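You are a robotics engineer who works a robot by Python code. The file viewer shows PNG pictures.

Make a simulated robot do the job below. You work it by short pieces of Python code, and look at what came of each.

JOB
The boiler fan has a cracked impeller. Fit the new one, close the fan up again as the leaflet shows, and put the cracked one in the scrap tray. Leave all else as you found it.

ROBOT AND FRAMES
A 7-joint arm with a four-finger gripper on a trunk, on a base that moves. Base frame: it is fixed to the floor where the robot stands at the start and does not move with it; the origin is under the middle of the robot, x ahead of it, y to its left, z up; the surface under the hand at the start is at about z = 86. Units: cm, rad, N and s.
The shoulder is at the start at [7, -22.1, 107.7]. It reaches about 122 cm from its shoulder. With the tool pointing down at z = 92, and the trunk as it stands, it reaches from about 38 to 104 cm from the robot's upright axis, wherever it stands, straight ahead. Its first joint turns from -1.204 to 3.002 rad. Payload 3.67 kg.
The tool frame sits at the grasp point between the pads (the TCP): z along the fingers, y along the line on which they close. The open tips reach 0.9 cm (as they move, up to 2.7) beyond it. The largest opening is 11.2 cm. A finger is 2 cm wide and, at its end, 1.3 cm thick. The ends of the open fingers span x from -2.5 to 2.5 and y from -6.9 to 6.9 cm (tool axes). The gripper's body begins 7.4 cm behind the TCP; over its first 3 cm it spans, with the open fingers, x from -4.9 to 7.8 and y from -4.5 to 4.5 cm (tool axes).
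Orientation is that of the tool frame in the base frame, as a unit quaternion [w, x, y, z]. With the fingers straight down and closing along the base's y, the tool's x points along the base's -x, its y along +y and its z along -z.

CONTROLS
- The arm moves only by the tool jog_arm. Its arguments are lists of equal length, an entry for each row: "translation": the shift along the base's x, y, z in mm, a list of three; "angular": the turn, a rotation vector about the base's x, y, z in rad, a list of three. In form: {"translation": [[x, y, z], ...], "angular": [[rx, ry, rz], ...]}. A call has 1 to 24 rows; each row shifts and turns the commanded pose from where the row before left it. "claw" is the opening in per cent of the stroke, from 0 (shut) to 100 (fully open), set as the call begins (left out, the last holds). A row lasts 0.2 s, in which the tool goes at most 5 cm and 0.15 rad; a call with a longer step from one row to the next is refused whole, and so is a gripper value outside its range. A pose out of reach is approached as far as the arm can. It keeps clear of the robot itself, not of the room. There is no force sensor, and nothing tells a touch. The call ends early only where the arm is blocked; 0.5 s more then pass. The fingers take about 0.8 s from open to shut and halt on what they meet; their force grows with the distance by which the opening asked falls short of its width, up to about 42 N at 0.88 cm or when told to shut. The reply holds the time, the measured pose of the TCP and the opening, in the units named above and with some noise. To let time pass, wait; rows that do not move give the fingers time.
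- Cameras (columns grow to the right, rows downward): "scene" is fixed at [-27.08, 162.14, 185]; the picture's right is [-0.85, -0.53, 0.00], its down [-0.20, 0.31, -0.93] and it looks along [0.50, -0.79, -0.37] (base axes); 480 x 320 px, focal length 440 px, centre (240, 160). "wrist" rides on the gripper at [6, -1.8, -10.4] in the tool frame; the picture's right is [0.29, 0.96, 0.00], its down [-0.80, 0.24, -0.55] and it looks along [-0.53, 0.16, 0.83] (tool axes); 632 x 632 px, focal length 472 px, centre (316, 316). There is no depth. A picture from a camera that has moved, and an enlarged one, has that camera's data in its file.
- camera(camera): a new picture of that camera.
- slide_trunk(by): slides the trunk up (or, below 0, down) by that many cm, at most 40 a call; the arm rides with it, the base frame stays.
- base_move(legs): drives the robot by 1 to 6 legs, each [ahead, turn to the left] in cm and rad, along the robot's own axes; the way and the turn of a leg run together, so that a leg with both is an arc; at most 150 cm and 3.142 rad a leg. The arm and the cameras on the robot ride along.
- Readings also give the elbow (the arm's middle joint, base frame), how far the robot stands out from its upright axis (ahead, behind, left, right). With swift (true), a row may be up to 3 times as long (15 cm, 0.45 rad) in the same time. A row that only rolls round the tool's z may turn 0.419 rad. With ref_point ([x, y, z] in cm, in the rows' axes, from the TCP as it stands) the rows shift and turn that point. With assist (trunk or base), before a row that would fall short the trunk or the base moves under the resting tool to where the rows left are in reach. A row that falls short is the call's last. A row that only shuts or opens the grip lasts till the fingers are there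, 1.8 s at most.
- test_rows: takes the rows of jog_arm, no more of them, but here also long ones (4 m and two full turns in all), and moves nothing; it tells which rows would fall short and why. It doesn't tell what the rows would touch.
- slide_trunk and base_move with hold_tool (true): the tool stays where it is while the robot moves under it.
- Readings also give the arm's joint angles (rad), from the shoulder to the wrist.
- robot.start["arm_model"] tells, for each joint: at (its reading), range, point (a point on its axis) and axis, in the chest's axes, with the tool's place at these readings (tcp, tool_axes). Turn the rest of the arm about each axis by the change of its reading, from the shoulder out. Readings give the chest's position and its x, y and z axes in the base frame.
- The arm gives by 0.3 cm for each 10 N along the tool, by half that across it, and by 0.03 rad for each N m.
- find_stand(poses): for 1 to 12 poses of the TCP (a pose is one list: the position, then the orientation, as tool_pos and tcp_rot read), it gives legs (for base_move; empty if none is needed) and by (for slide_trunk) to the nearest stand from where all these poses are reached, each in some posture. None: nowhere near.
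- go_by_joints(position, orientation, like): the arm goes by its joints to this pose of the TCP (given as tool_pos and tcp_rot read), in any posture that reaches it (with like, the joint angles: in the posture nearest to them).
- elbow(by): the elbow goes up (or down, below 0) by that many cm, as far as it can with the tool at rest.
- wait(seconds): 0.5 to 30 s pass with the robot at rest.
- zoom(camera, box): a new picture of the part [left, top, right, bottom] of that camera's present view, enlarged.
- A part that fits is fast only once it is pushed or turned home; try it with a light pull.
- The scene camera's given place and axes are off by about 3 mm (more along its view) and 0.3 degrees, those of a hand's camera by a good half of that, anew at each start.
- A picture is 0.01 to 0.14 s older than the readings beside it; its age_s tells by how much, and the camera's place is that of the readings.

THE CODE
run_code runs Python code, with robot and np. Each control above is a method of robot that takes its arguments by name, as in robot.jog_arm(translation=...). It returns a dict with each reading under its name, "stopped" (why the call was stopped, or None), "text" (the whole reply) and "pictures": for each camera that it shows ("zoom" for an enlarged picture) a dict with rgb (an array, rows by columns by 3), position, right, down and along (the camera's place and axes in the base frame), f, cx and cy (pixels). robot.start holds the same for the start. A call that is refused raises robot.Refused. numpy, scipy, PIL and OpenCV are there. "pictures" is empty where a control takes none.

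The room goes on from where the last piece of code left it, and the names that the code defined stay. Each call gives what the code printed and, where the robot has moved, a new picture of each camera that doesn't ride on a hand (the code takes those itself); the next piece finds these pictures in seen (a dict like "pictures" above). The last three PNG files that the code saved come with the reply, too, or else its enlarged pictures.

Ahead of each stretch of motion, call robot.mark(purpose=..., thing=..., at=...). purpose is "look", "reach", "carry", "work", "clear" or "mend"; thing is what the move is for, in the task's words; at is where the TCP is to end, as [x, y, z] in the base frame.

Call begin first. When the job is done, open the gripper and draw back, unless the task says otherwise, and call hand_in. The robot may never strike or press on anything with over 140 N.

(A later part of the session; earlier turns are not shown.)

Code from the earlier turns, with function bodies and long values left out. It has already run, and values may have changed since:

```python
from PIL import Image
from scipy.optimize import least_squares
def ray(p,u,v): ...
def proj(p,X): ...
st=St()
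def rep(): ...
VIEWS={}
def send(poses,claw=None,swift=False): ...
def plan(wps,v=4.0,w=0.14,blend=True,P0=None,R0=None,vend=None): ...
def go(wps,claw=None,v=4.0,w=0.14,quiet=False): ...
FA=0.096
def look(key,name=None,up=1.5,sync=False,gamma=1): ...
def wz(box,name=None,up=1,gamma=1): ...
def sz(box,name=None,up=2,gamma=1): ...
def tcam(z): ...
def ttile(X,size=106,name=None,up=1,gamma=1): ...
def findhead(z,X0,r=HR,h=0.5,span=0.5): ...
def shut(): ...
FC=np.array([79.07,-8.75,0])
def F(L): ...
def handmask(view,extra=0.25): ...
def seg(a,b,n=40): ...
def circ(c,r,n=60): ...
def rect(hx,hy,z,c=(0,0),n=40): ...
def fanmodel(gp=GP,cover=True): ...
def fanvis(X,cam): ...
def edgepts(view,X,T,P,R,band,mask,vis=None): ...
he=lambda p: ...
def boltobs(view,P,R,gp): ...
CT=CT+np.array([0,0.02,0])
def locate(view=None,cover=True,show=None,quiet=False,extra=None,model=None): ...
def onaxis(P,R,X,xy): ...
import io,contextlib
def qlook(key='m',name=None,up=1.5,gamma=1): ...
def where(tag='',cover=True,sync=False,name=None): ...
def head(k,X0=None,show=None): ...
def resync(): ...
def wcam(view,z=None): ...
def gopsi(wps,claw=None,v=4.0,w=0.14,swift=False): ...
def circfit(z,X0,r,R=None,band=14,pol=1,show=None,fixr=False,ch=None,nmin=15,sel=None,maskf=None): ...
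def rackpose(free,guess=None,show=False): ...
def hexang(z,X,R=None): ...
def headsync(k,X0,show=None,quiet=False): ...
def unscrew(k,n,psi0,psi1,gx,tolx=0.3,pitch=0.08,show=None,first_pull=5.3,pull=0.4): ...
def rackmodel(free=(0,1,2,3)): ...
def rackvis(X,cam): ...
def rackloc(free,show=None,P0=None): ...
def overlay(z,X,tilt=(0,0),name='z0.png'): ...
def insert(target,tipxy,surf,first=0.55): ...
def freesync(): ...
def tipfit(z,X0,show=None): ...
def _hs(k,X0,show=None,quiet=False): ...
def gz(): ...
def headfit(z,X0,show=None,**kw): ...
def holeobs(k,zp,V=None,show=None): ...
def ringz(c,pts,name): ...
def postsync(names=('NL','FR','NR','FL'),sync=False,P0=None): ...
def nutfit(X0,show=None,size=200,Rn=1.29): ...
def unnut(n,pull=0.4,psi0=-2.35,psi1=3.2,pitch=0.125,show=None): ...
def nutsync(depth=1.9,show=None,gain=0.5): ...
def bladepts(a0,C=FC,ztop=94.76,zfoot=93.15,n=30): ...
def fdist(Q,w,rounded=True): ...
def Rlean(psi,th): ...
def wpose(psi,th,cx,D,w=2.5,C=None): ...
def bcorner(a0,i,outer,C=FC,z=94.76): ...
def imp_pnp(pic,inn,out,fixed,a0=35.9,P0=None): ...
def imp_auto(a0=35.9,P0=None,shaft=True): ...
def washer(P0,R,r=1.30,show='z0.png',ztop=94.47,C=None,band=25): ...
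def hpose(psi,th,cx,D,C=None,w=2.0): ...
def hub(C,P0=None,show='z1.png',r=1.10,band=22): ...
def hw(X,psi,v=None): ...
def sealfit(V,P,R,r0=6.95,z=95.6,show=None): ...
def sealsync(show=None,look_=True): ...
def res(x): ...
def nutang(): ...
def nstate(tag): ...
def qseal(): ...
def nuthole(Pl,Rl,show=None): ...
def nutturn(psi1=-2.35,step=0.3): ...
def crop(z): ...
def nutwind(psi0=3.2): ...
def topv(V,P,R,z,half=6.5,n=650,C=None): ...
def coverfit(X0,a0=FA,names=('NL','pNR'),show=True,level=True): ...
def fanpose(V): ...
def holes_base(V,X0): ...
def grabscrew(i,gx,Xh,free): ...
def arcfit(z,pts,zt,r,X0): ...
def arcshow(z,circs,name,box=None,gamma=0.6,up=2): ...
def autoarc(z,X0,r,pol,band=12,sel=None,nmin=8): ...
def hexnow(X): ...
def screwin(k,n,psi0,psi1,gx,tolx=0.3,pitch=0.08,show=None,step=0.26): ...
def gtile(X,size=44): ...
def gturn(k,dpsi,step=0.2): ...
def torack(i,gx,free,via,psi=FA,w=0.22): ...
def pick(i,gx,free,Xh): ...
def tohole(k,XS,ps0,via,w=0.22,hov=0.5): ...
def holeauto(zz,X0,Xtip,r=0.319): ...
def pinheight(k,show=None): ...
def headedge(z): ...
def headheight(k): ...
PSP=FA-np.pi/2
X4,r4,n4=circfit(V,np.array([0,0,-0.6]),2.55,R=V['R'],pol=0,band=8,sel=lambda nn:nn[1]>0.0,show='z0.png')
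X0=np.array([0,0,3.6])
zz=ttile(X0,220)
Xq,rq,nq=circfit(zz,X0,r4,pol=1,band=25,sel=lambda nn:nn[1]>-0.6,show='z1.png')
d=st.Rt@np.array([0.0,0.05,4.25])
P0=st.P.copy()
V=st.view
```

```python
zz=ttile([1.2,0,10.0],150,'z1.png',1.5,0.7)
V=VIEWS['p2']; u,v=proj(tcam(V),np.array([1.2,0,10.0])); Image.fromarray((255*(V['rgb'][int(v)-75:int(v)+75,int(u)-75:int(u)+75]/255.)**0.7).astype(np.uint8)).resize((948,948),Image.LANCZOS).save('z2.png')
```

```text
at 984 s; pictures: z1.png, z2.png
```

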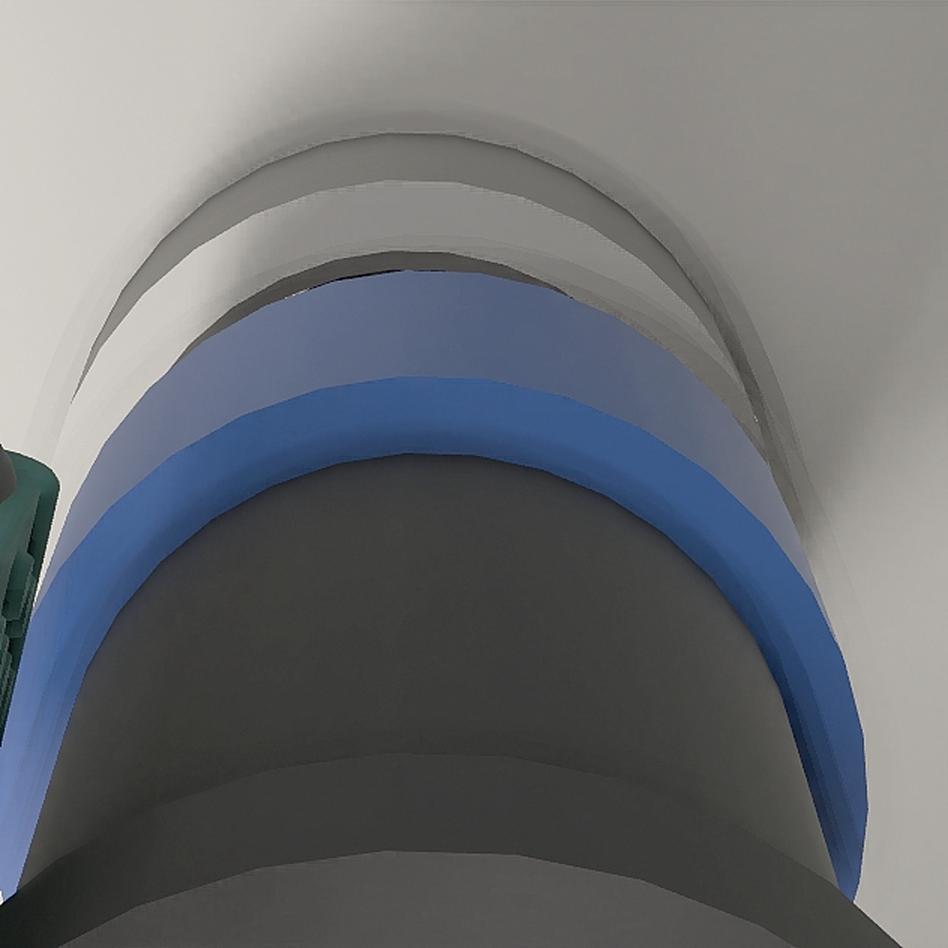

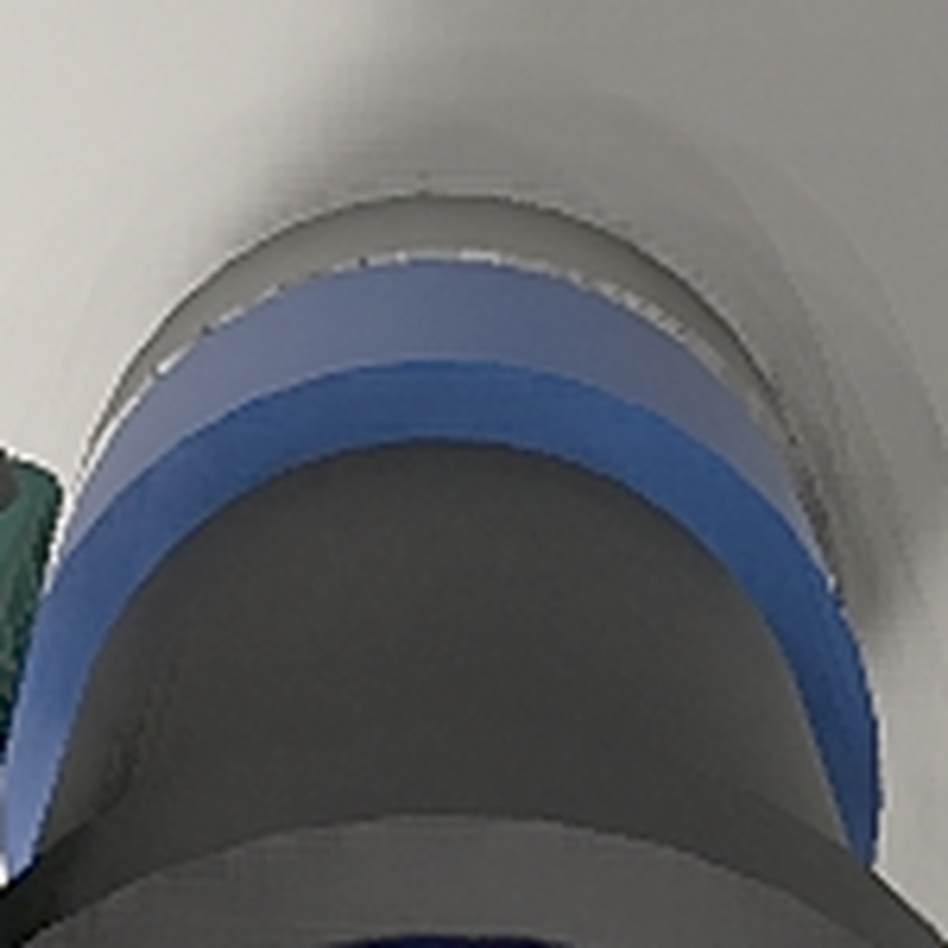

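```python
def arcfree(z,pts,zt,r0):
    c=tcam(z); R=z['R']; nz=R[2]; X0=np.r_[0,0,zt]; Q=[]
    for u,v in pts:
        o,d=ray(c,u,v); q=o+d*((X0-o)@nz)/(d@nz)-X0; Q.append([q@R[0],q@R[1]])
    Q=np.array(Q); s=least_squares(lambda x:np.linalg.norm(Q-x[:2],axis=1)-x[2],[0,0,r0]); return X0+s.x[0]*R[0]+s.x[1]*R[1],round(s.x[2],3)
ct=[(130,310),(190,252),(260,211),(330,188),(400,179),(460,183),(530,198),(600,233),(660,280),(710,335),(745,395)]
cb=[(100,335),(160,243),(240,179),(310,148),(400,132),(470,138),(550,164),(630,213),(690,280)]
bb=[(105,447),(180,358),(270,304),(350,278),(430,270),(510,280),(600,312),(680,368),(740,425)]
bt=[(60,570),(130,492),(220,428),(320,390),(420,376),(500,381),(590,406),(680,457),(760,525),(820,600),(860,720),(867,810)]
for nm,p,zt,r in (('collar top',ct,11.35,2.65),('collar base',cb,13.27,2.65),('blue bottom',bb,9.35,2.6),('blue top',bt,6.2,2.6)):
    print(nm,arcfree(zz,p,zt,r),arcfit(zz,p,zt,r,[0,0]))
print('FC in tool by locate',(np.r_[FC[:2],97.9]-st.Pl)@st.Rl, 'down in tool',np.array([0,0,-1.])@st.Rt)
```

```text
collar top (array([ 0.05 , -0.109, 11.35 ]), np.float64(2.679)) (array([ 0.084, -0.114, 11.35 ]), np.float64(0.014))
collar base (array([ 0.041, -0.107, 13.27 ]), np.float64(2.679)) (array([ 0.074, -0.119, 13.27 ]), np.float64(0.011))
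blue bottom (array([-0.016,  0.035,  9.35 ]), np.float64(2.59)) (array([-0.027,  0.038,  9.35 ]), np.float64(0.019))
blue top (array([0.084, 0.006, 6.2  ]), np.float64(2.565)) (array([0.041, 0.006, 6.2  ]), np.float64(0.021))
FC in tool by locate [ 0.136 -0.117 11.335] down in tool [ 0.001 -0.002  1.   ]
at 984 s; pictures: none, as the robot has not moved
```

```python
e=st.Rt@np.array([0.08,-0.145,0]); e[2]=0; P0=st.P.copy()
go([(P0+0.8*e+[0,0,-0.25],None,0.3),(P0+0.8*e+[0,0,-1.1],None,0.3)])
where('start'); V=st.view; print(circfit(V,np.array([0,0,-0.6]),2.6,R=V['R'],pol=0,band=8,sel=lambda nn:nn[1]>0.0),st.Pt,st.r['chest axes'][0])
zz=ttile([1.2,0,10.0],150,'z1.png',1,0.7); zs=sz([232,160,254,182],'s.png',1.5)
```

```text
t 985.0 P [ 78.88  -8.57 108.15] err [-0.068  0.127 -0.05 ] rot err [-0.003 -0.003 -0.001] open 4.84 q [ 2.85   0.117  0.386  2.    -0.272 -0.927  1.979] stopped None
start    true [ 79.043  -8.572 108.033] off [ 0.095  0.125 -0.167] [-1. -1. -3.] read off [-0.068  0.127 -0.05 ] open 4.84 chest z 107.63
(array([-0.011,  0.018, -0.6  ]), np.float64(2.5976330807934573), 31) [ 78.908  -8.589 108.051] [1.0, -0.0069, -0.0002]
at 985 s; pictures: scene, z1.png, s.png
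```

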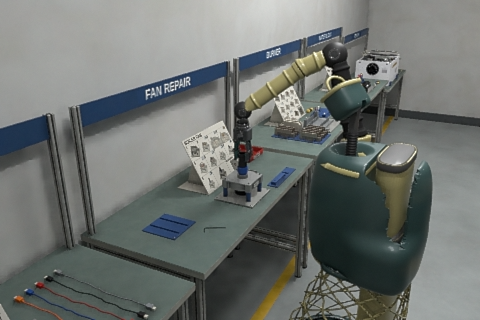

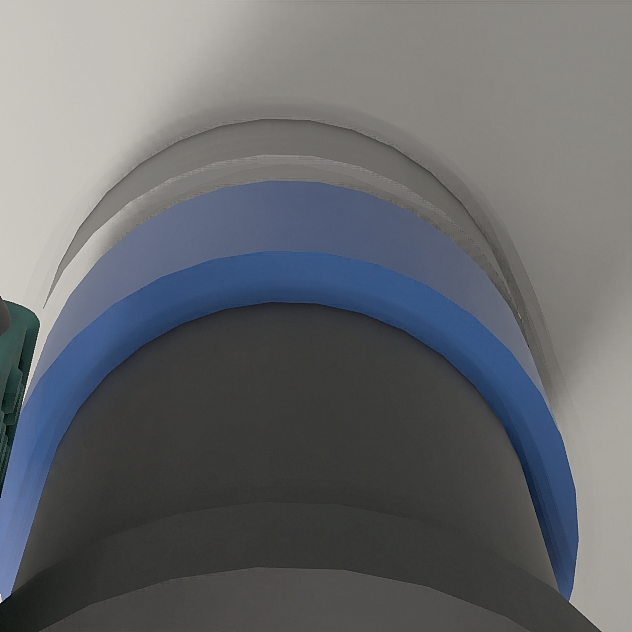

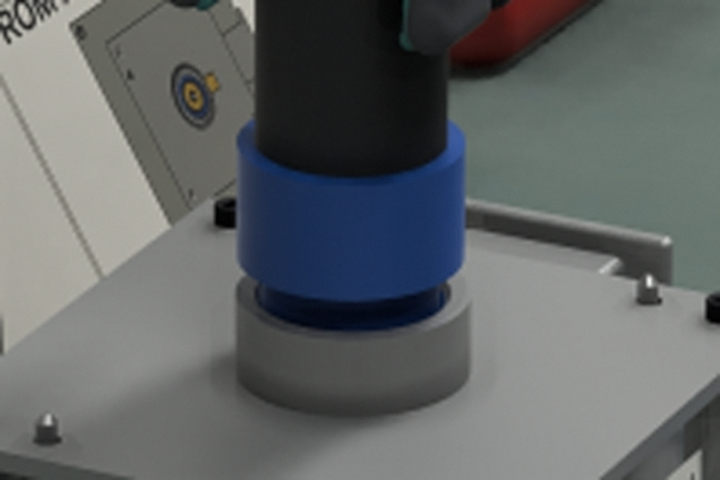

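```python
robot.mark(purpose='work',thing='pipe and venturi',at=[79.07,-8.75,107.1])
P0=st.P.copy()
go([(P0+[0,-0.04,-1.55],None,0.3)])
where('press'); V=st.view; print(circfit(V,np.array([0,0,-0.6]),2.6,R=V['R'],pol=0,band=8,sel=lambda nn:nn[1]>0.0),st.Pt,st.r['chest axes'][0])
zz=ttile([1.2,0,10.0],150,'z1.png',1.5,0.7); zs=sz([232,160,254,182],'s.png',1.5)
```

```text
t 986.5 P [ 79.08  -8.65 107.12] err [0.132 0.087 0.47 ] rot err [ 0.001  0.004 -0.001] open 4.84 q [ 2.838  0.113  0.38   2.007 -0.271 -0.909  1.976] stopped None
press    true [ 79.069  -8.761 107.081] off [ 0.121 -0.023  0.431] [ 0.  2. -4.] read off [0.132 0.087 0.47 ] open 4.84 chest z 107.66
(array([ 0.007,  0.007, -0.6  ]), np.float64(2.6089780950736774), 30) [ 78.899  -8.709 107.143] [1.0, -0.0069, 0.0004]
at 987 s; pictures: scene, z1.png, s.png
```

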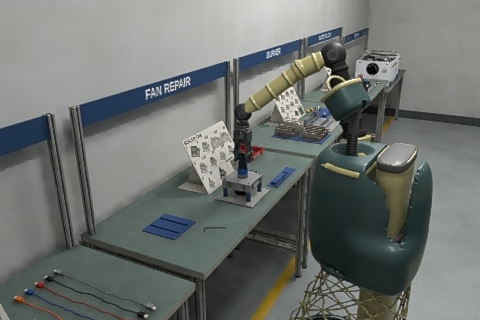

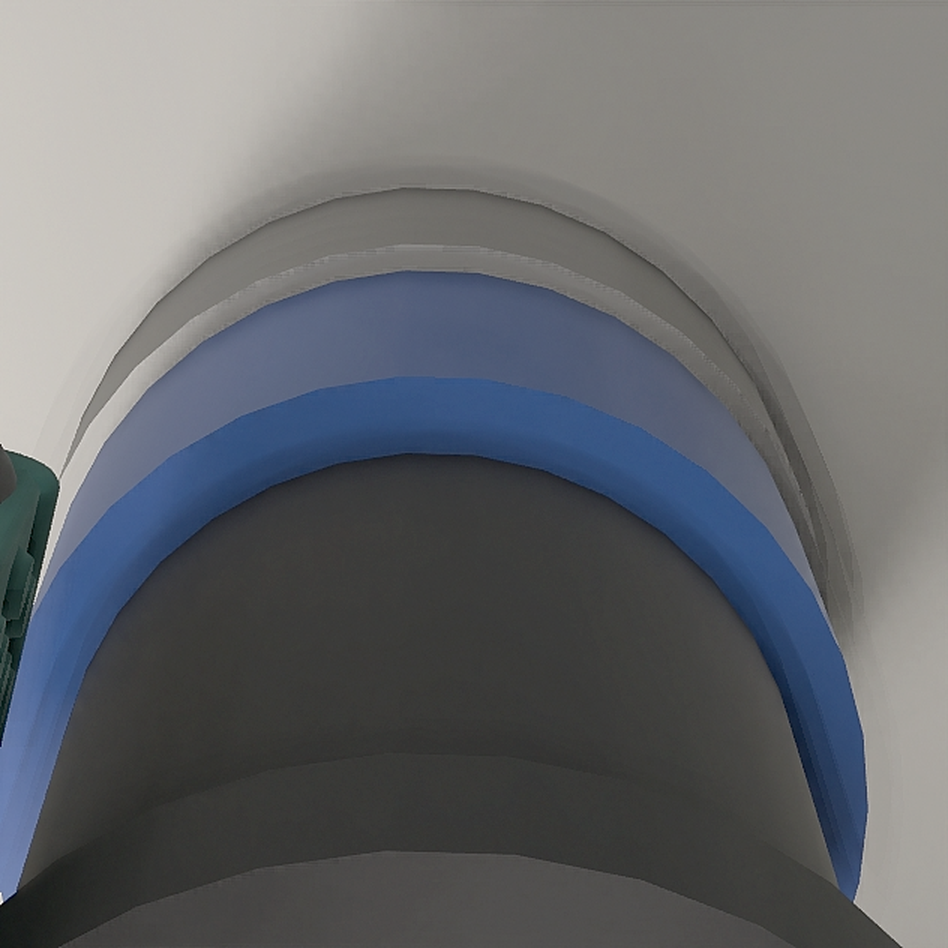

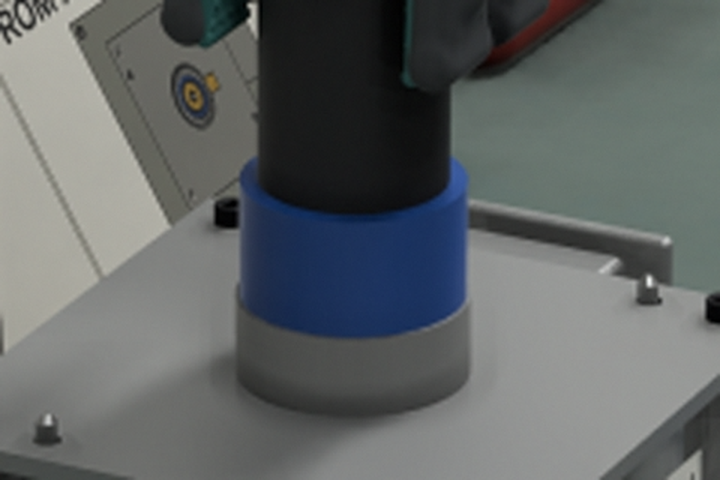

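```python
def arcs(V,zc,show=None):
    out={}
    for nm,zt,r,ch,pol in (('collar base',zc+1.95,2.68,None,1),('blue bottom',zc,2.59,(-1,0,1),-1),('blue top',zc-3.0,2.59,(-1,0,0.6),1)):
        X,r_,n=circfit(V,np.array([0.05,0,zt]),r,R=V['R'],pol=pol,ch=ch,band=5 if V['f']<600 else 22,fixr=True,sel=lambda nn:nn[1]<-0.45,nmin=10); out[nm]=X; print('  ',nm,X,n)
    return out
for k_ in ('p1','p2'): print(k_); arcs(VIEWS[k_],9.13)
print('now'); arcs(st.view,9.2)
def crop2(V):
    u,v=proj(tcam(V),np.array([1.2,0,10.0])); return np.array(Image.fromarray((255*(V['rgb'][int(v)-75:int(v)+25,int(u)-75:int(u)+75]/255.)**0.7).astype(np.uint8)).resize((600,400),Image.LANCZOS))
Image.fromarray(np.vstack([np.hstack([crop2(VIEWS['p1']),crop2(VIEWS['p2'])]),np.hstack([crop2(VIEWS['p0']),crop2(st.view)])])).save('z0.png')
```

```text
p1
   collar base [ 0.255  0.039 11.08 ] 31
   blue bottom [0.243 0.041 9.13 ] 30
   blue top [-0.159  0.118  6.13 ] 16
p2
   collar base [ 0.113  0.087 11.08 ] 31
   blue bottom [0.131 0.035 9.13 ] 30
   blue top [-0.221  0.166  6.129] 20
now
   collar base [ 0.072  0.014 11.15 ] 31
   blue bottom [0.007 0.039 9.2  ] 31
   blue top None 0
at 987 s; pictures: z0.png
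```

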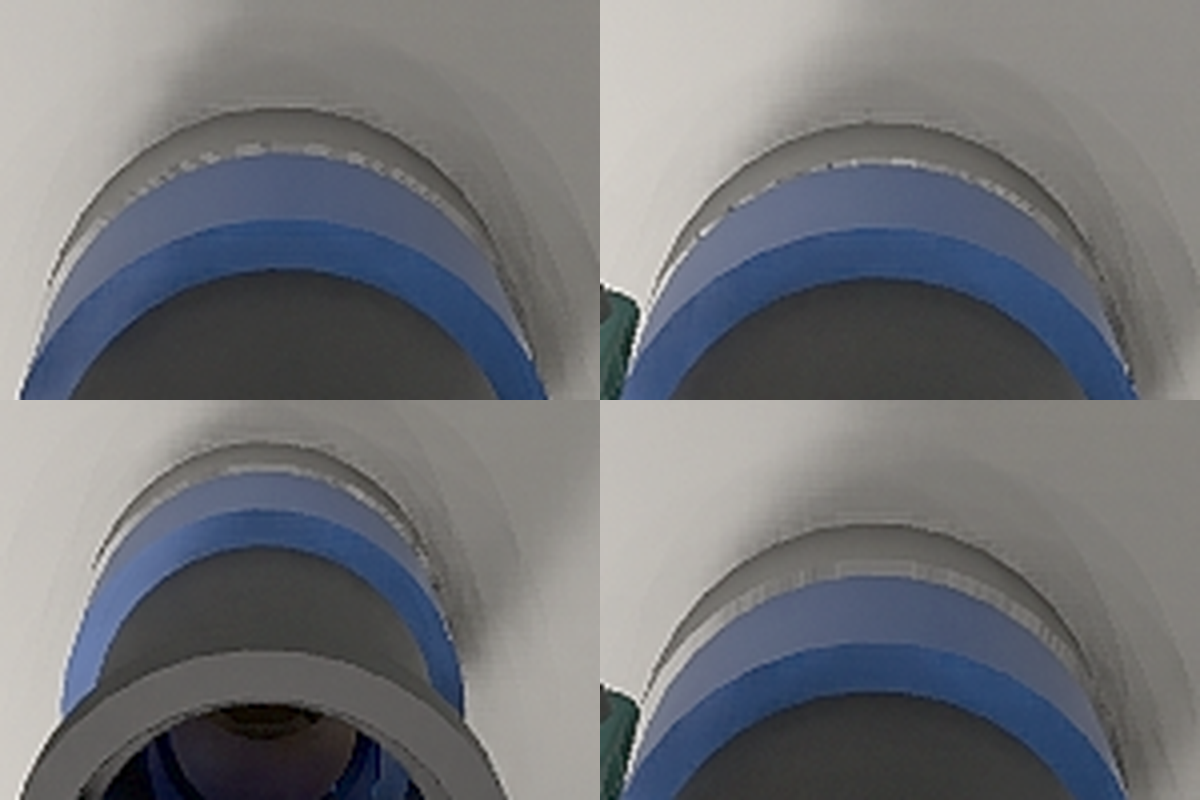

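```python
P0=st.P.copy()
go([(P0+[0,0.03,-0.4],None,0.25)])
where('press'); print(st.Pt,st.r['chest axes'][0]); arcs(st.view,9.2); s1=sz([232,160,254,182])
zs_=0.5*(st.Pm[2]+st.Pt[2]); print('seat z',zs_)
go([(np.r_[st.P[:2],107.1+0.22],None,0.3)])
where('pull'); print(st.Pt,st.r['chest axes'][0]); arcs(st.view,9.2); s2=sz([232,160,254,182])
Image.fromarray(np.hstack([s1['rgb'],s2['rgb']])).save('s.png')
```

```text
t 987.1 P [ 79.07  -8.63 107.12] err [0.122 0.077 0.87 ] rot err [-0.001  0.001 -0.001] open 4.84 q [ 2.838  0.112  0.38   2.005 -0.271 -0.909  1.976] stopped None
press    true [ 79.059  -8.751 107.074] off [ 0.111 -0.044  0.824] [-1.  1. -4.] read off [0.122 0.077 0.87 ] open 4.84 chest z 107.64
[ 78.898  -8.694 107.143] [1.0, -0.0071, 0.0009]
   collar base [ 0.073  0.014 11.15 ] 31
   blue bottom [0.007 0.036 9.2  ] 31
   blue top None 0
seat z 107.1317077079768
t 988.5 P [ 78.88  -8.55 107.38] err [-0.068  0.157  0.06 ] rot err [ 0.    -0.003 -0.004] open 4.84 q [ 2.843  0.11   0.379  2.009 -0.267 -0.906  1.974] stopped None
pull     true [ 79.058  -8.728 107.171] off [ 0.109 -0.02  -0.149] [-1. -2. -2.] read off [-0.068  0.157  0.06 ] open 4.84 chest z 107.63
[ 78.937  -8.67  107.288] [1.0, -0.0068, -0.0002]
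   collar base [ 0.023 -0.017 11.15 ] 31
   blue bottom [0.007 0.039 9.2  ] 31
   blue top None 0
at 989 s; pictures: scene, s.png
```

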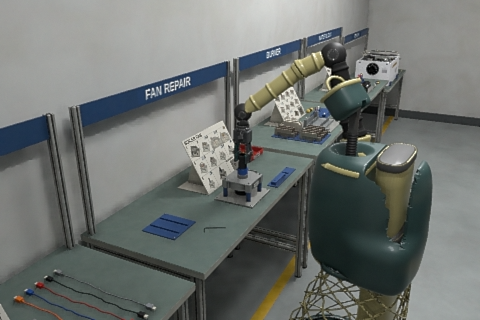

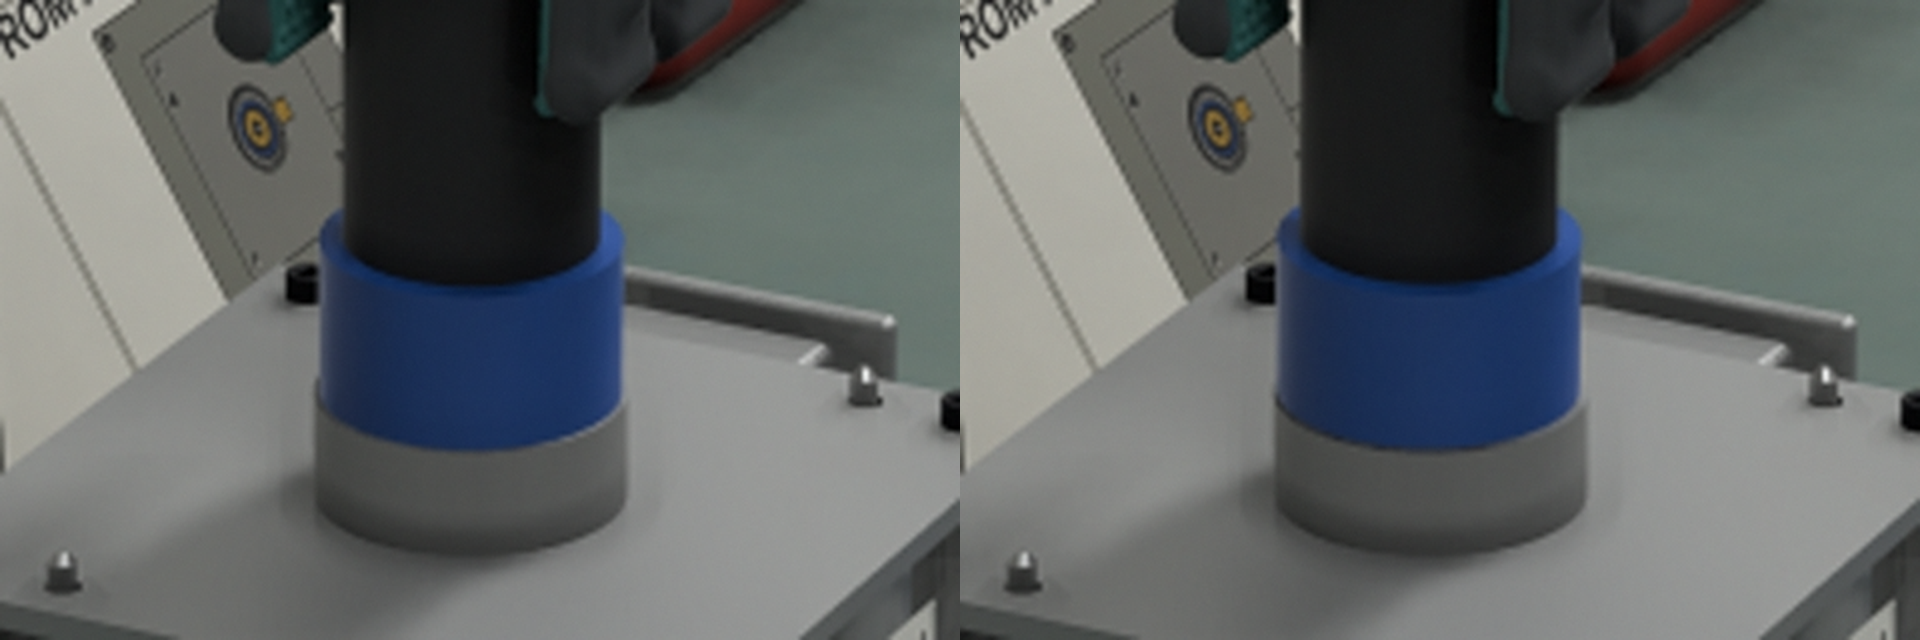

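```python
go([(st.P+[0,0,0.3],None,0.25)])
where('pull'); print(st.Pt,st.r['chest axes'][0]); s3=sz([232,160,254,182])
Image.fromarray(np.hstack([s2['rgb'],s3['rgb']])).save('s.png')
```

```text
t 989.2 P [ 78.86  -8.64 107.63] err [-0.088  0.067  0.01 ] rot err [ 0.    -0.003 -0.004] open 4.84 q [ 2.847  0.11   0.379  2.007 -0.265 -0.913  1.972] stopped None
pull     true [ 79.011  -8.72  107.409] off [ 0.062 -0.013 -0.211] [-0. -3. -3.] read off [-0.088  0.067  0.01 ] open 4.84 chest z 107.64
[ 78.982  -8.561 107.556] [1.0, -0.0069, -0.0002]
at 989 s; pictures: scene, s.png
```

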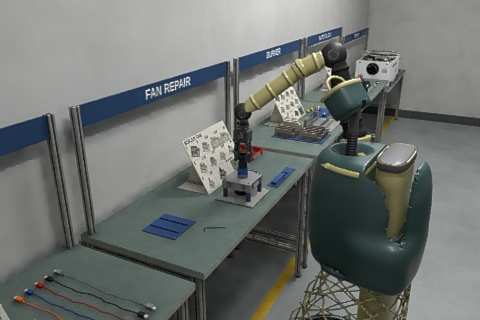

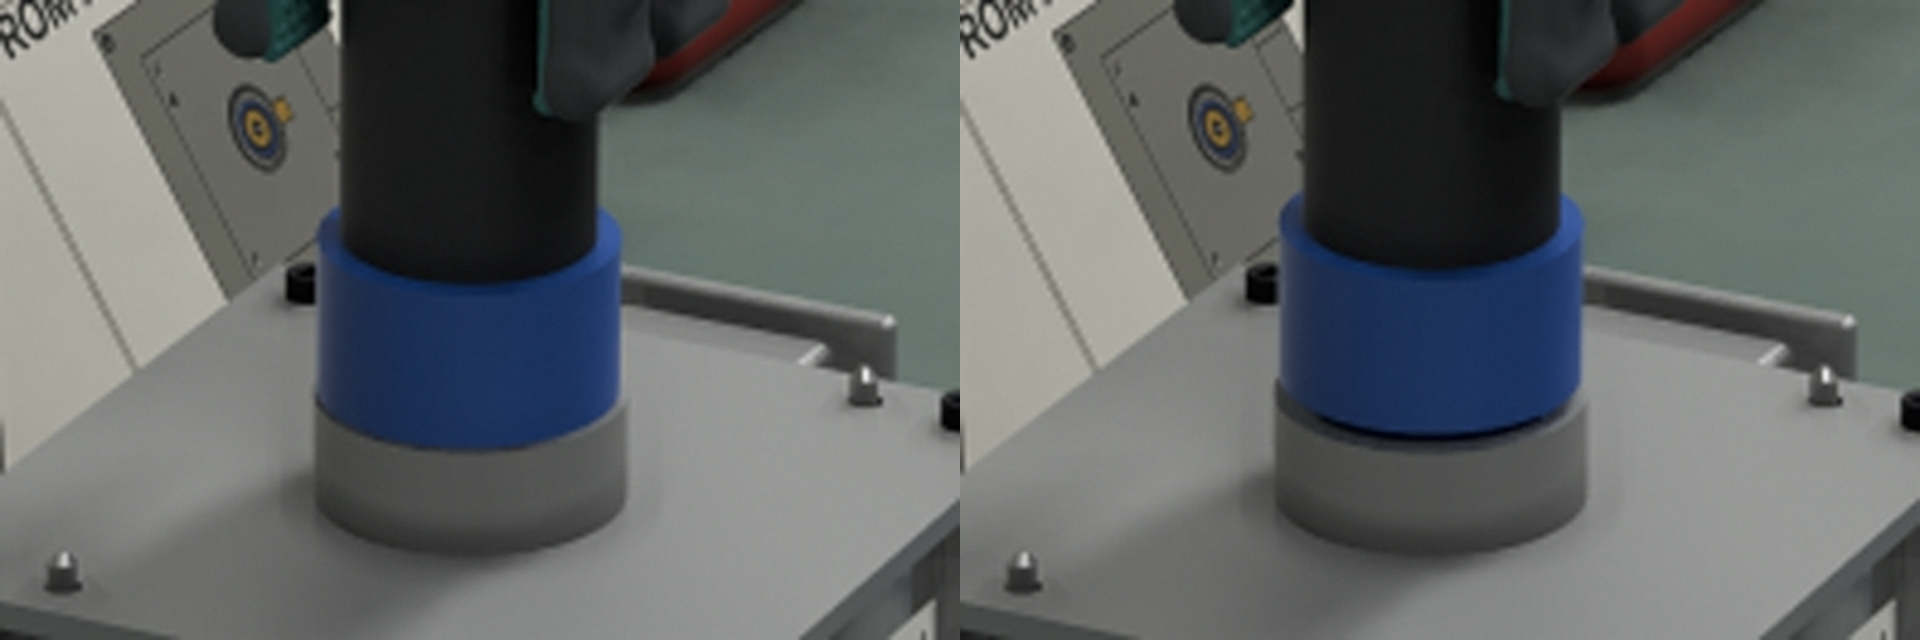

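```python
import linecache
ks=[k_ for k_ in linecache.cache if k_.startswith('code')]
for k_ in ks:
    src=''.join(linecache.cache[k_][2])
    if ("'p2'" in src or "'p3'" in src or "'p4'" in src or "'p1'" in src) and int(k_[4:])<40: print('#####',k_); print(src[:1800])
Image.fromarray(st.view['rgb']).resize((948,948),Image.LANCZOS).save('w.png')
wz([500,110,632,242],'z0.png',1.5,0.8)
sz([222,148,236,162],'s.png',2)
```

```text
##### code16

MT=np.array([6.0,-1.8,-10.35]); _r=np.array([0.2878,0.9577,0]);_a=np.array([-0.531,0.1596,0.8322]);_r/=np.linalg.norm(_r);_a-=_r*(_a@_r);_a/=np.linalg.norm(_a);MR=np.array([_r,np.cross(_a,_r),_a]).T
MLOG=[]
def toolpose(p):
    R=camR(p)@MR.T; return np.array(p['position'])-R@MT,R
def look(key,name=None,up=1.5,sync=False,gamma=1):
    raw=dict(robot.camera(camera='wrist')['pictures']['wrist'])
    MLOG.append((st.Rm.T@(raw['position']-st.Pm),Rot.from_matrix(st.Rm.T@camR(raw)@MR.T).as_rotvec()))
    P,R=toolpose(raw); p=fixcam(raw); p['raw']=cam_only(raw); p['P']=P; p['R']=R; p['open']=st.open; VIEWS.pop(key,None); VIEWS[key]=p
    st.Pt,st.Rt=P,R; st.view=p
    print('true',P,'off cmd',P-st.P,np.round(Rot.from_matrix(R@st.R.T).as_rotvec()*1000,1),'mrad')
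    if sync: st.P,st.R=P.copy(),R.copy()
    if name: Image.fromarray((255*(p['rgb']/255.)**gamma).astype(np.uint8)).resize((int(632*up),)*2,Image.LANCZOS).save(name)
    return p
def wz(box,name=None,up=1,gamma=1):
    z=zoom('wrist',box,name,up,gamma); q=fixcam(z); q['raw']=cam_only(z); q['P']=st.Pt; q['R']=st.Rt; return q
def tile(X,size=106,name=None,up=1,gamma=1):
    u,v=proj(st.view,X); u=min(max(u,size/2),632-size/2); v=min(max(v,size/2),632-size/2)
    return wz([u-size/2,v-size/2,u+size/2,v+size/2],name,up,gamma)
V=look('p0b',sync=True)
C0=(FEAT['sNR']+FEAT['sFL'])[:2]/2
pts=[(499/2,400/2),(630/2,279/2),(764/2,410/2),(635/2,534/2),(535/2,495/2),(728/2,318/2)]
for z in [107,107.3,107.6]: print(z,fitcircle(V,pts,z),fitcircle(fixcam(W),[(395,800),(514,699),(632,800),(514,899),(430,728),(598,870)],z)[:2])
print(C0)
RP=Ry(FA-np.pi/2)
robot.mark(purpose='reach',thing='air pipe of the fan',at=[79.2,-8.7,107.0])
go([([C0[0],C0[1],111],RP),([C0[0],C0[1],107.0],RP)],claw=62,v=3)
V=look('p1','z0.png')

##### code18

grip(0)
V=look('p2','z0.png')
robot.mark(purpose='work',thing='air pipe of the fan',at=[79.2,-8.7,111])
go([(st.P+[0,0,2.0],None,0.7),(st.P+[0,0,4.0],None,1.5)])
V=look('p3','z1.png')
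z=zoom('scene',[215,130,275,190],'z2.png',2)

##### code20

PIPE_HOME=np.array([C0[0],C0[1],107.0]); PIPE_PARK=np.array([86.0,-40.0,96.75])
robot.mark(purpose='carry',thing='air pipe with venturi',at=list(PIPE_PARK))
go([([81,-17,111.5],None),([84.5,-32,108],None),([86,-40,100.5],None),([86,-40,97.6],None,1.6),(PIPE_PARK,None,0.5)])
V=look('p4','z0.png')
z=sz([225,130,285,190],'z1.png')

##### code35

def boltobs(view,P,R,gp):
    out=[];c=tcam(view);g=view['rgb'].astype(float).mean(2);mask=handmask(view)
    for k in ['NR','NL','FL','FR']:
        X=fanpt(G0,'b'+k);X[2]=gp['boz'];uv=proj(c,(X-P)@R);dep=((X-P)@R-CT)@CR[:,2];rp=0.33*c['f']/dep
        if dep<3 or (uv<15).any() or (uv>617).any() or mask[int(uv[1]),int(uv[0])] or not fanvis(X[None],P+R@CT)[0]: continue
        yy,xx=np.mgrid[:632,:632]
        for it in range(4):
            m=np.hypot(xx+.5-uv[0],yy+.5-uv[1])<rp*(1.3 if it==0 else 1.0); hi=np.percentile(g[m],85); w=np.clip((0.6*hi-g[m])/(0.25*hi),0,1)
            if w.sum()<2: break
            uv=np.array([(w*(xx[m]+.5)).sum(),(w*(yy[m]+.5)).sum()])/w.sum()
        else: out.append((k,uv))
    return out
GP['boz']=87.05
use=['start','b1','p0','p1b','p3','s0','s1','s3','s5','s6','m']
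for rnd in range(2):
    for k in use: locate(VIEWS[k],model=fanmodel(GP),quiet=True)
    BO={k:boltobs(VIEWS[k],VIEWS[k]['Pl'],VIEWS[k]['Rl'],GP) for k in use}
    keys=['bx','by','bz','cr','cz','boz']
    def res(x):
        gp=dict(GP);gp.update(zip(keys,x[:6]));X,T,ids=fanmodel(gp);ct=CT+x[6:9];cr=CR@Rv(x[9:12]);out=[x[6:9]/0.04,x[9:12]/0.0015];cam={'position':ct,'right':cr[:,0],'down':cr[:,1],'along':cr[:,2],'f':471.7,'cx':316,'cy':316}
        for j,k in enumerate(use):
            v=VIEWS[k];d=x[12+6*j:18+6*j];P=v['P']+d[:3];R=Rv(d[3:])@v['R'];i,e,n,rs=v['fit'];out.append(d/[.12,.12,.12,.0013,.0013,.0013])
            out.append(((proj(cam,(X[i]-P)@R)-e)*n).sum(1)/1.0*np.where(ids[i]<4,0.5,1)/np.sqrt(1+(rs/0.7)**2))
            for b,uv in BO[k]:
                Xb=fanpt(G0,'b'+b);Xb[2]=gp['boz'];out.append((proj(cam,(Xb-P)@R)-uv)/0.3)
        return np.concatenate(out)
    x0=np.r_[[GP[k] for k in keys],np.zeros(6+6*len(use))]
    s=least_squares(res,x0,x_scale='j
at 989 s; pictures: w.png, z0.png, s.png
```

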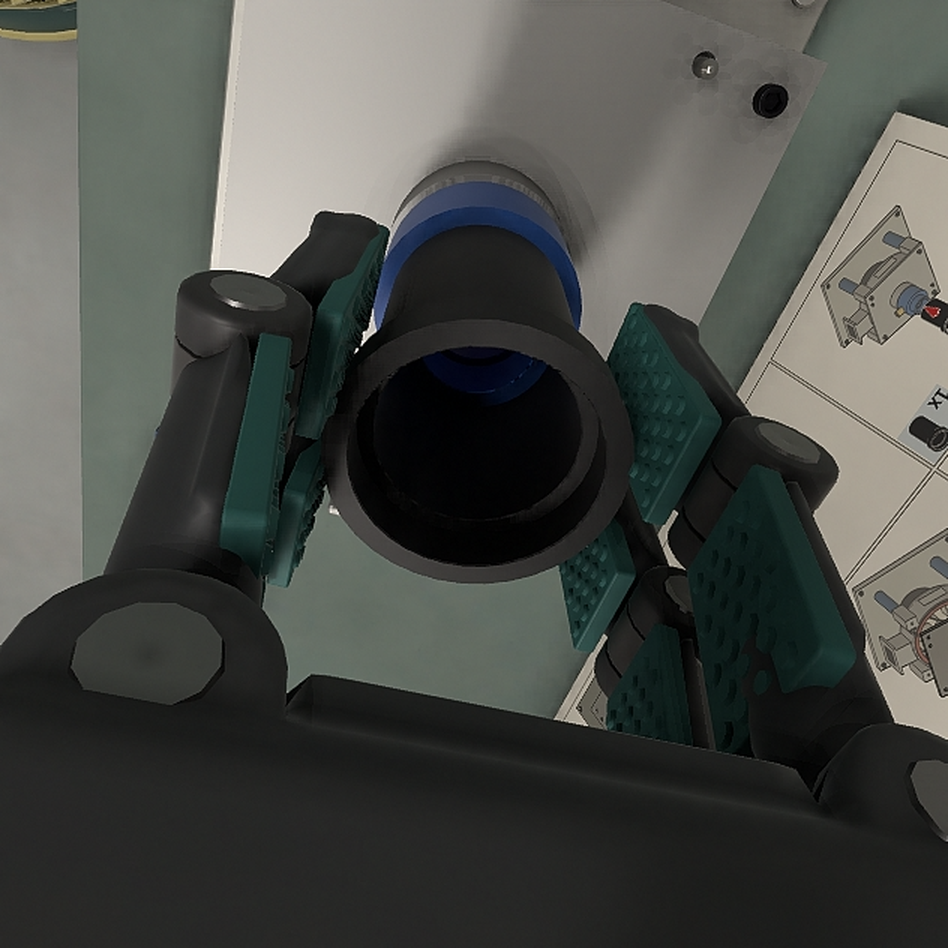

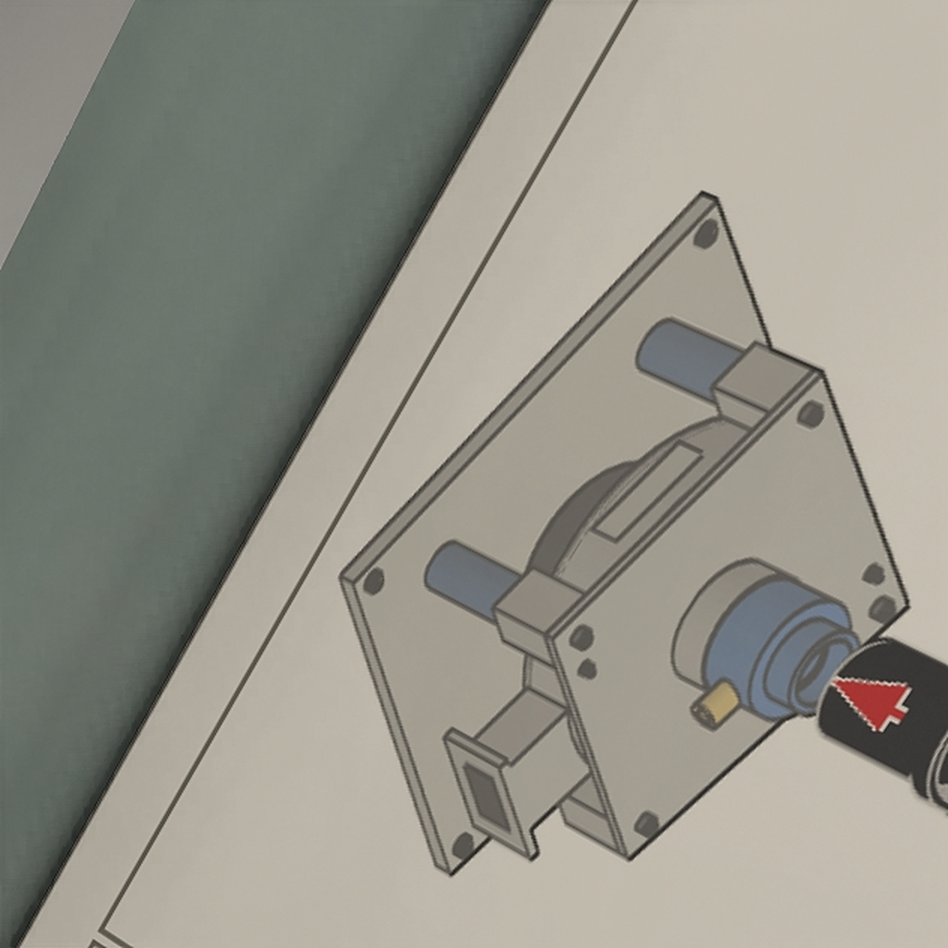

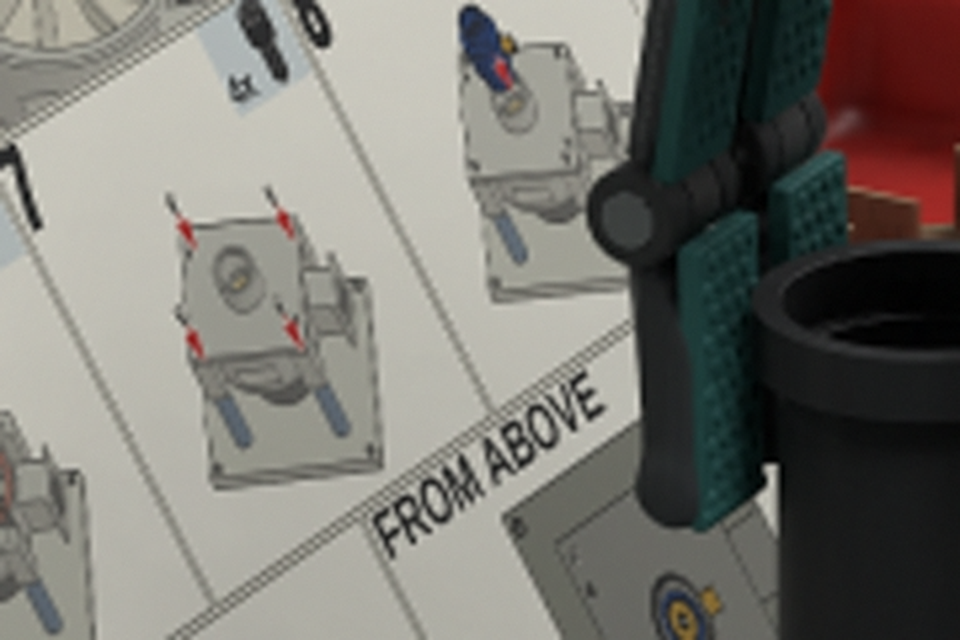

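```python
robot.mark(purpose='mend',thing='pipe and venturi',at=[79.07,-8.75,109.3])
def seatinfo(tag):
    with contextlib.redirect_stdout(io.StringIO()): where(tag)
    V=st.view; zc=st.Pl[2]-107.075+9.2; z=ttile([1.2,0,10.0],170)
    Xc,_,n1=circfit(z,np.array([0.03,0,zc+1.95]),2.68,pol=1,band=20,fixr=True,sel=lambda nn:nn[1]<-0.45,nmin=10)
    Xb,_,n2=circfit(z,np.array([0.0,0.03,9.2]),2.59,pol=-1,ch=(-1,0,1),band=20,fixr=True,sel=lambda nn:nn[1]<-0.45,nmin=10)
    s=sz([232,160,254,182]); b=s['rgb'].astype(float); bl=(b[...,2]-b[...,0])[:,450:490].mean(1); yy=np.where(bl>25)[0]; top=yy[0] if len(yy) else -1
    print(f'{tag:7s} cmd z {st.P[2]:.2f} loc',st.Pl,'read z',st.Pm[2],round(st.Pt[2],2),'collar-blue',(Xc-Xb)[:2],'blue',Xb[:2],'scene top px',top,'lean',st.r['chest axes'][0][2],'tilt',np.round(np.array([0,0,-1.])@st.Rt*1000)[:2])
    return Xc-Xb
seatinfo('now')
go([(np.r_[st.P[:2],109.45],None,0.6)],quiet=True)
d=seatinfo('clear')
```

```text
now     cmd z 107.62 loc [ 79.021  -8.74  107.402] read z 107.63 107.56 collar-blue [ 0.029 -0.03 ] blue [0.012 0.035] scene top px 269 lean -0.0002 tilt [ 0. -3.]
clear   cmd z 109.45 loc [ 79.053  -8.861 109.333] read z 109.48 109.27 collar-blue [ 0.002 -0.021] blue [0.013 0.035] scene top px 165 lean -0.0003 tilt [ 0. -3.]
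at 991 s; pictures: scene, 1335_zoom.png, 1338_zoom.png, 1339_zoom.png
```

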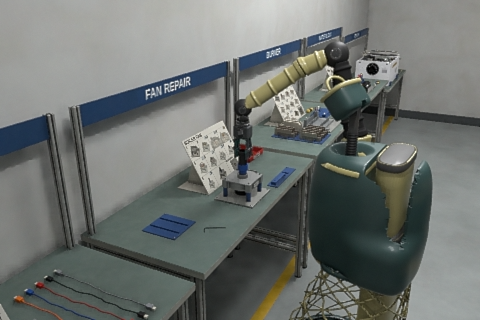

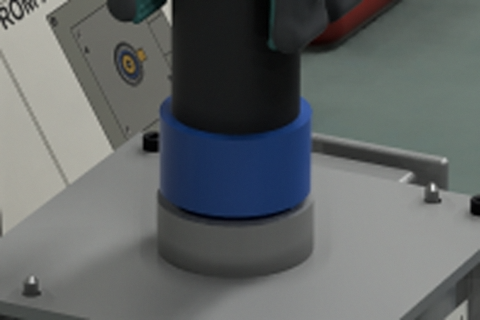

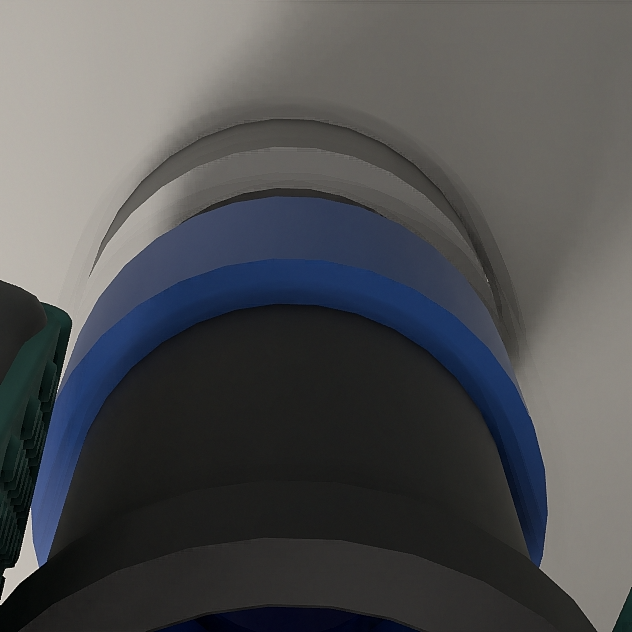

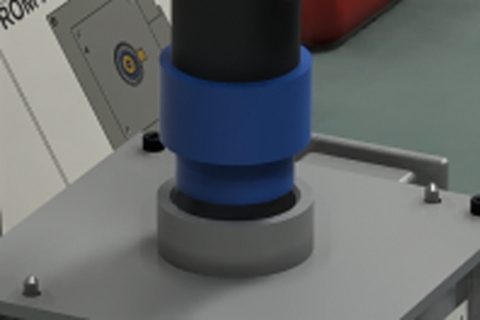

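```python
robot.mark(purpose='work',thing='pipe and venturi',at=[79.07,-8.75,107.1])
go([(np.r_[st.P[:2],107.5],None,0.45)],quiet=True)
d=seatinfo('near')
e=st.Rt@np.r_[d[:2]-[0.012,0],0]; e[2]=0; e=0.6*e if np.linalg.norm(e)>0.03 else 0*e
go([(np.r_[(st.P+e)[:2],106.9],None,0.2),(np.r_[(st.P+e)[:2],105.9],None,0.25)],quiet=True)
d=seatinfo('pressed')
```

```text
near    cmd z 107.50 loc [ 79.065  -8.718 107.482] read z 107.54 107.41 collar-blue [-0.006 -0.058] blue [0.012 0.036] scene top px 266 lean -0.0002 tilt [ 0. -1.]
pressed cmd z 105.90 loc [ 79.059  -8.752 107.133] read z 107.27 107.16 collar-blue [-0.011 -0.038] blue [0.011 0.032] scene top px 286 lean 0.0011 tilt [-1.  1.]
at 994 s; pictures: scene, 1344_zoom.png, 1347_zoom.png, 1348_zoom.png
```

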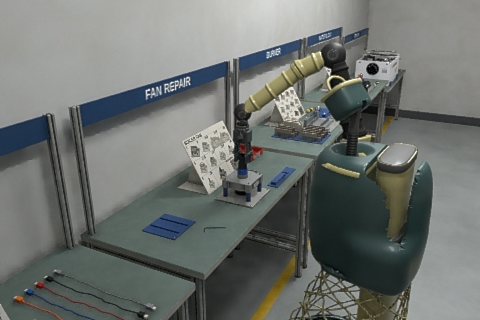

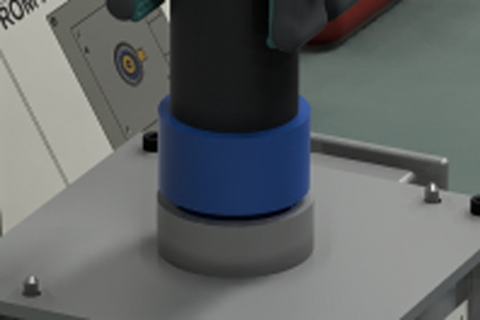

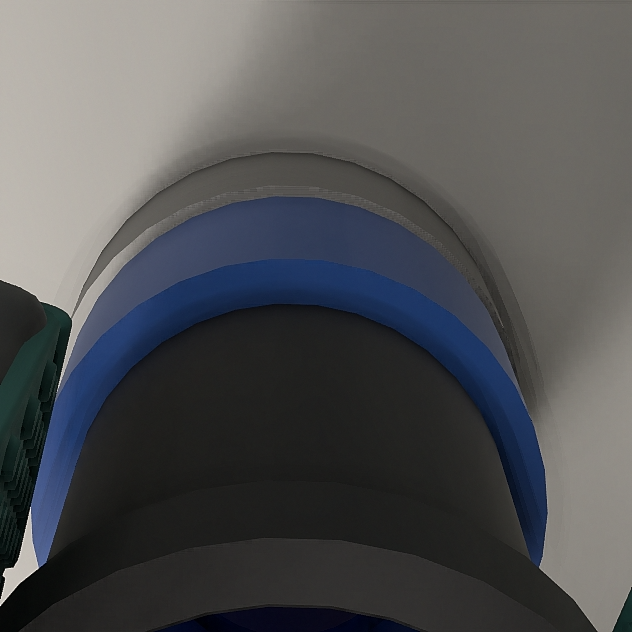

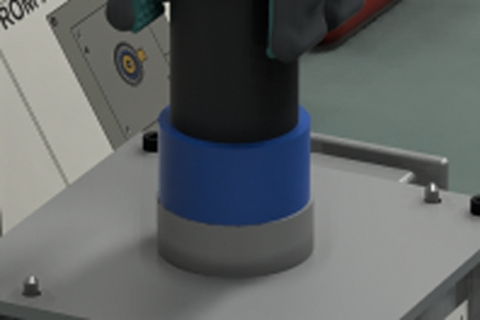

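```python
go([(np.r_[st.P[:2],107.0],None,0.4),(np.r_[st.P[:2],107.45],None,0.15)],quiet=True)
d=seatinfo('pull')
```

```text
pull    cmd z 107.45 loc [ 78.999  -8.718 107.287] read z 107.51 107.29 collar-blue [0.047 0.046] blue [0.012 0.011] scene top px 276 lean -0.0002 tilt [ 1. -3.]
at 996 s; pictures: scene, 1352_zoom.png, 1353_zoom.png
```

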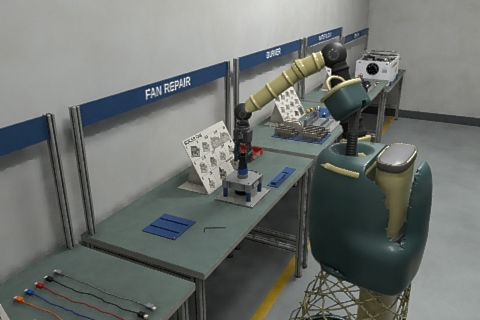

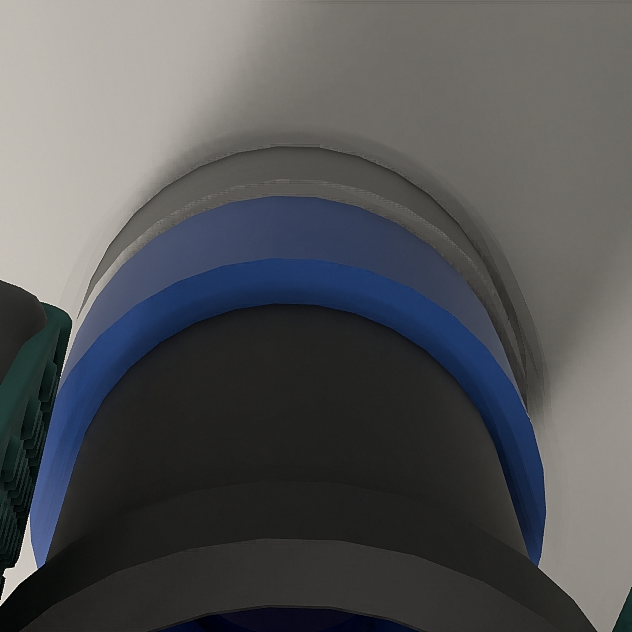

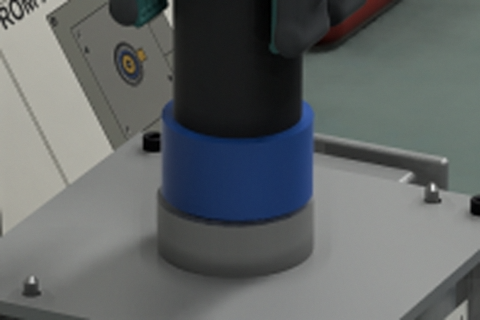

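```python
robot.mark(purpose='mend',thing='pipe and venturi',at=[79.07,-8.75,107.45])
go([(np.r_[st.P[:2],109.6],None,0.7)],quiet=True)
d=seatinfo('clear'); e=st.Rt@np.r_[d[:2]-[0.012,0],0]; e[2]=0; e=0.5*e if np.linalg.norm(e)>0.04 else 0*e
go([(np.r_[(st.P+e)[:2],109.2],None,0.4),(np.r_[(st.P+e)[:2],107.5],None,0.45)],quiet=True)
d=seatinfo('near')
send([(st.P,st.R)],54); print(st.open)
qlook('rel'); s=sz([232,160,254,182],'s.png',2); b=s['rgb'].astype(float); bl=(b[...,2]-b[...,0])[:,450:490].mean(1); print('top px',np.where(bl>25)[0][0])
V=st.view; print(circfit(V,np.array([0,0,-0.25]),2.6,R=V['R'],pol=0,band=8,sel=lambda nn:nn[1]>0.0)); arcs(V,9.55)
ttile([1.2,0,10.0],170,'z1.png',1,0.7)
```

```text
clear   cmd z 109.60 loc [ 79.108  -8.852 109.464] read z 109.52 109.55 collar-blue [0.003 0.055] blue [0.011 0.012] scene top px 159 lean -0.0004 tilt [-0. -2.]
near    cmd z 107.50 loc [ 79.052  -8.68  107.437] read z 107.37 107.43 collar-blue [-0.032 -0.055] blue [0.012 0.011] scene top px 271 lean -0.0003 tilt [ 3. -2.]
6.04
top px 286
(array([-0.056,  0.036, -0.25 ]), np.float64(2.632073854065017), 35)
   collar base [ 0.022 -0.068 11.5  ] 30
   blue bottom [0.005 0.    9.55 ] 31
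   blue top None 0
at 1000 s; pictures: scene, s.png, z1.png
```

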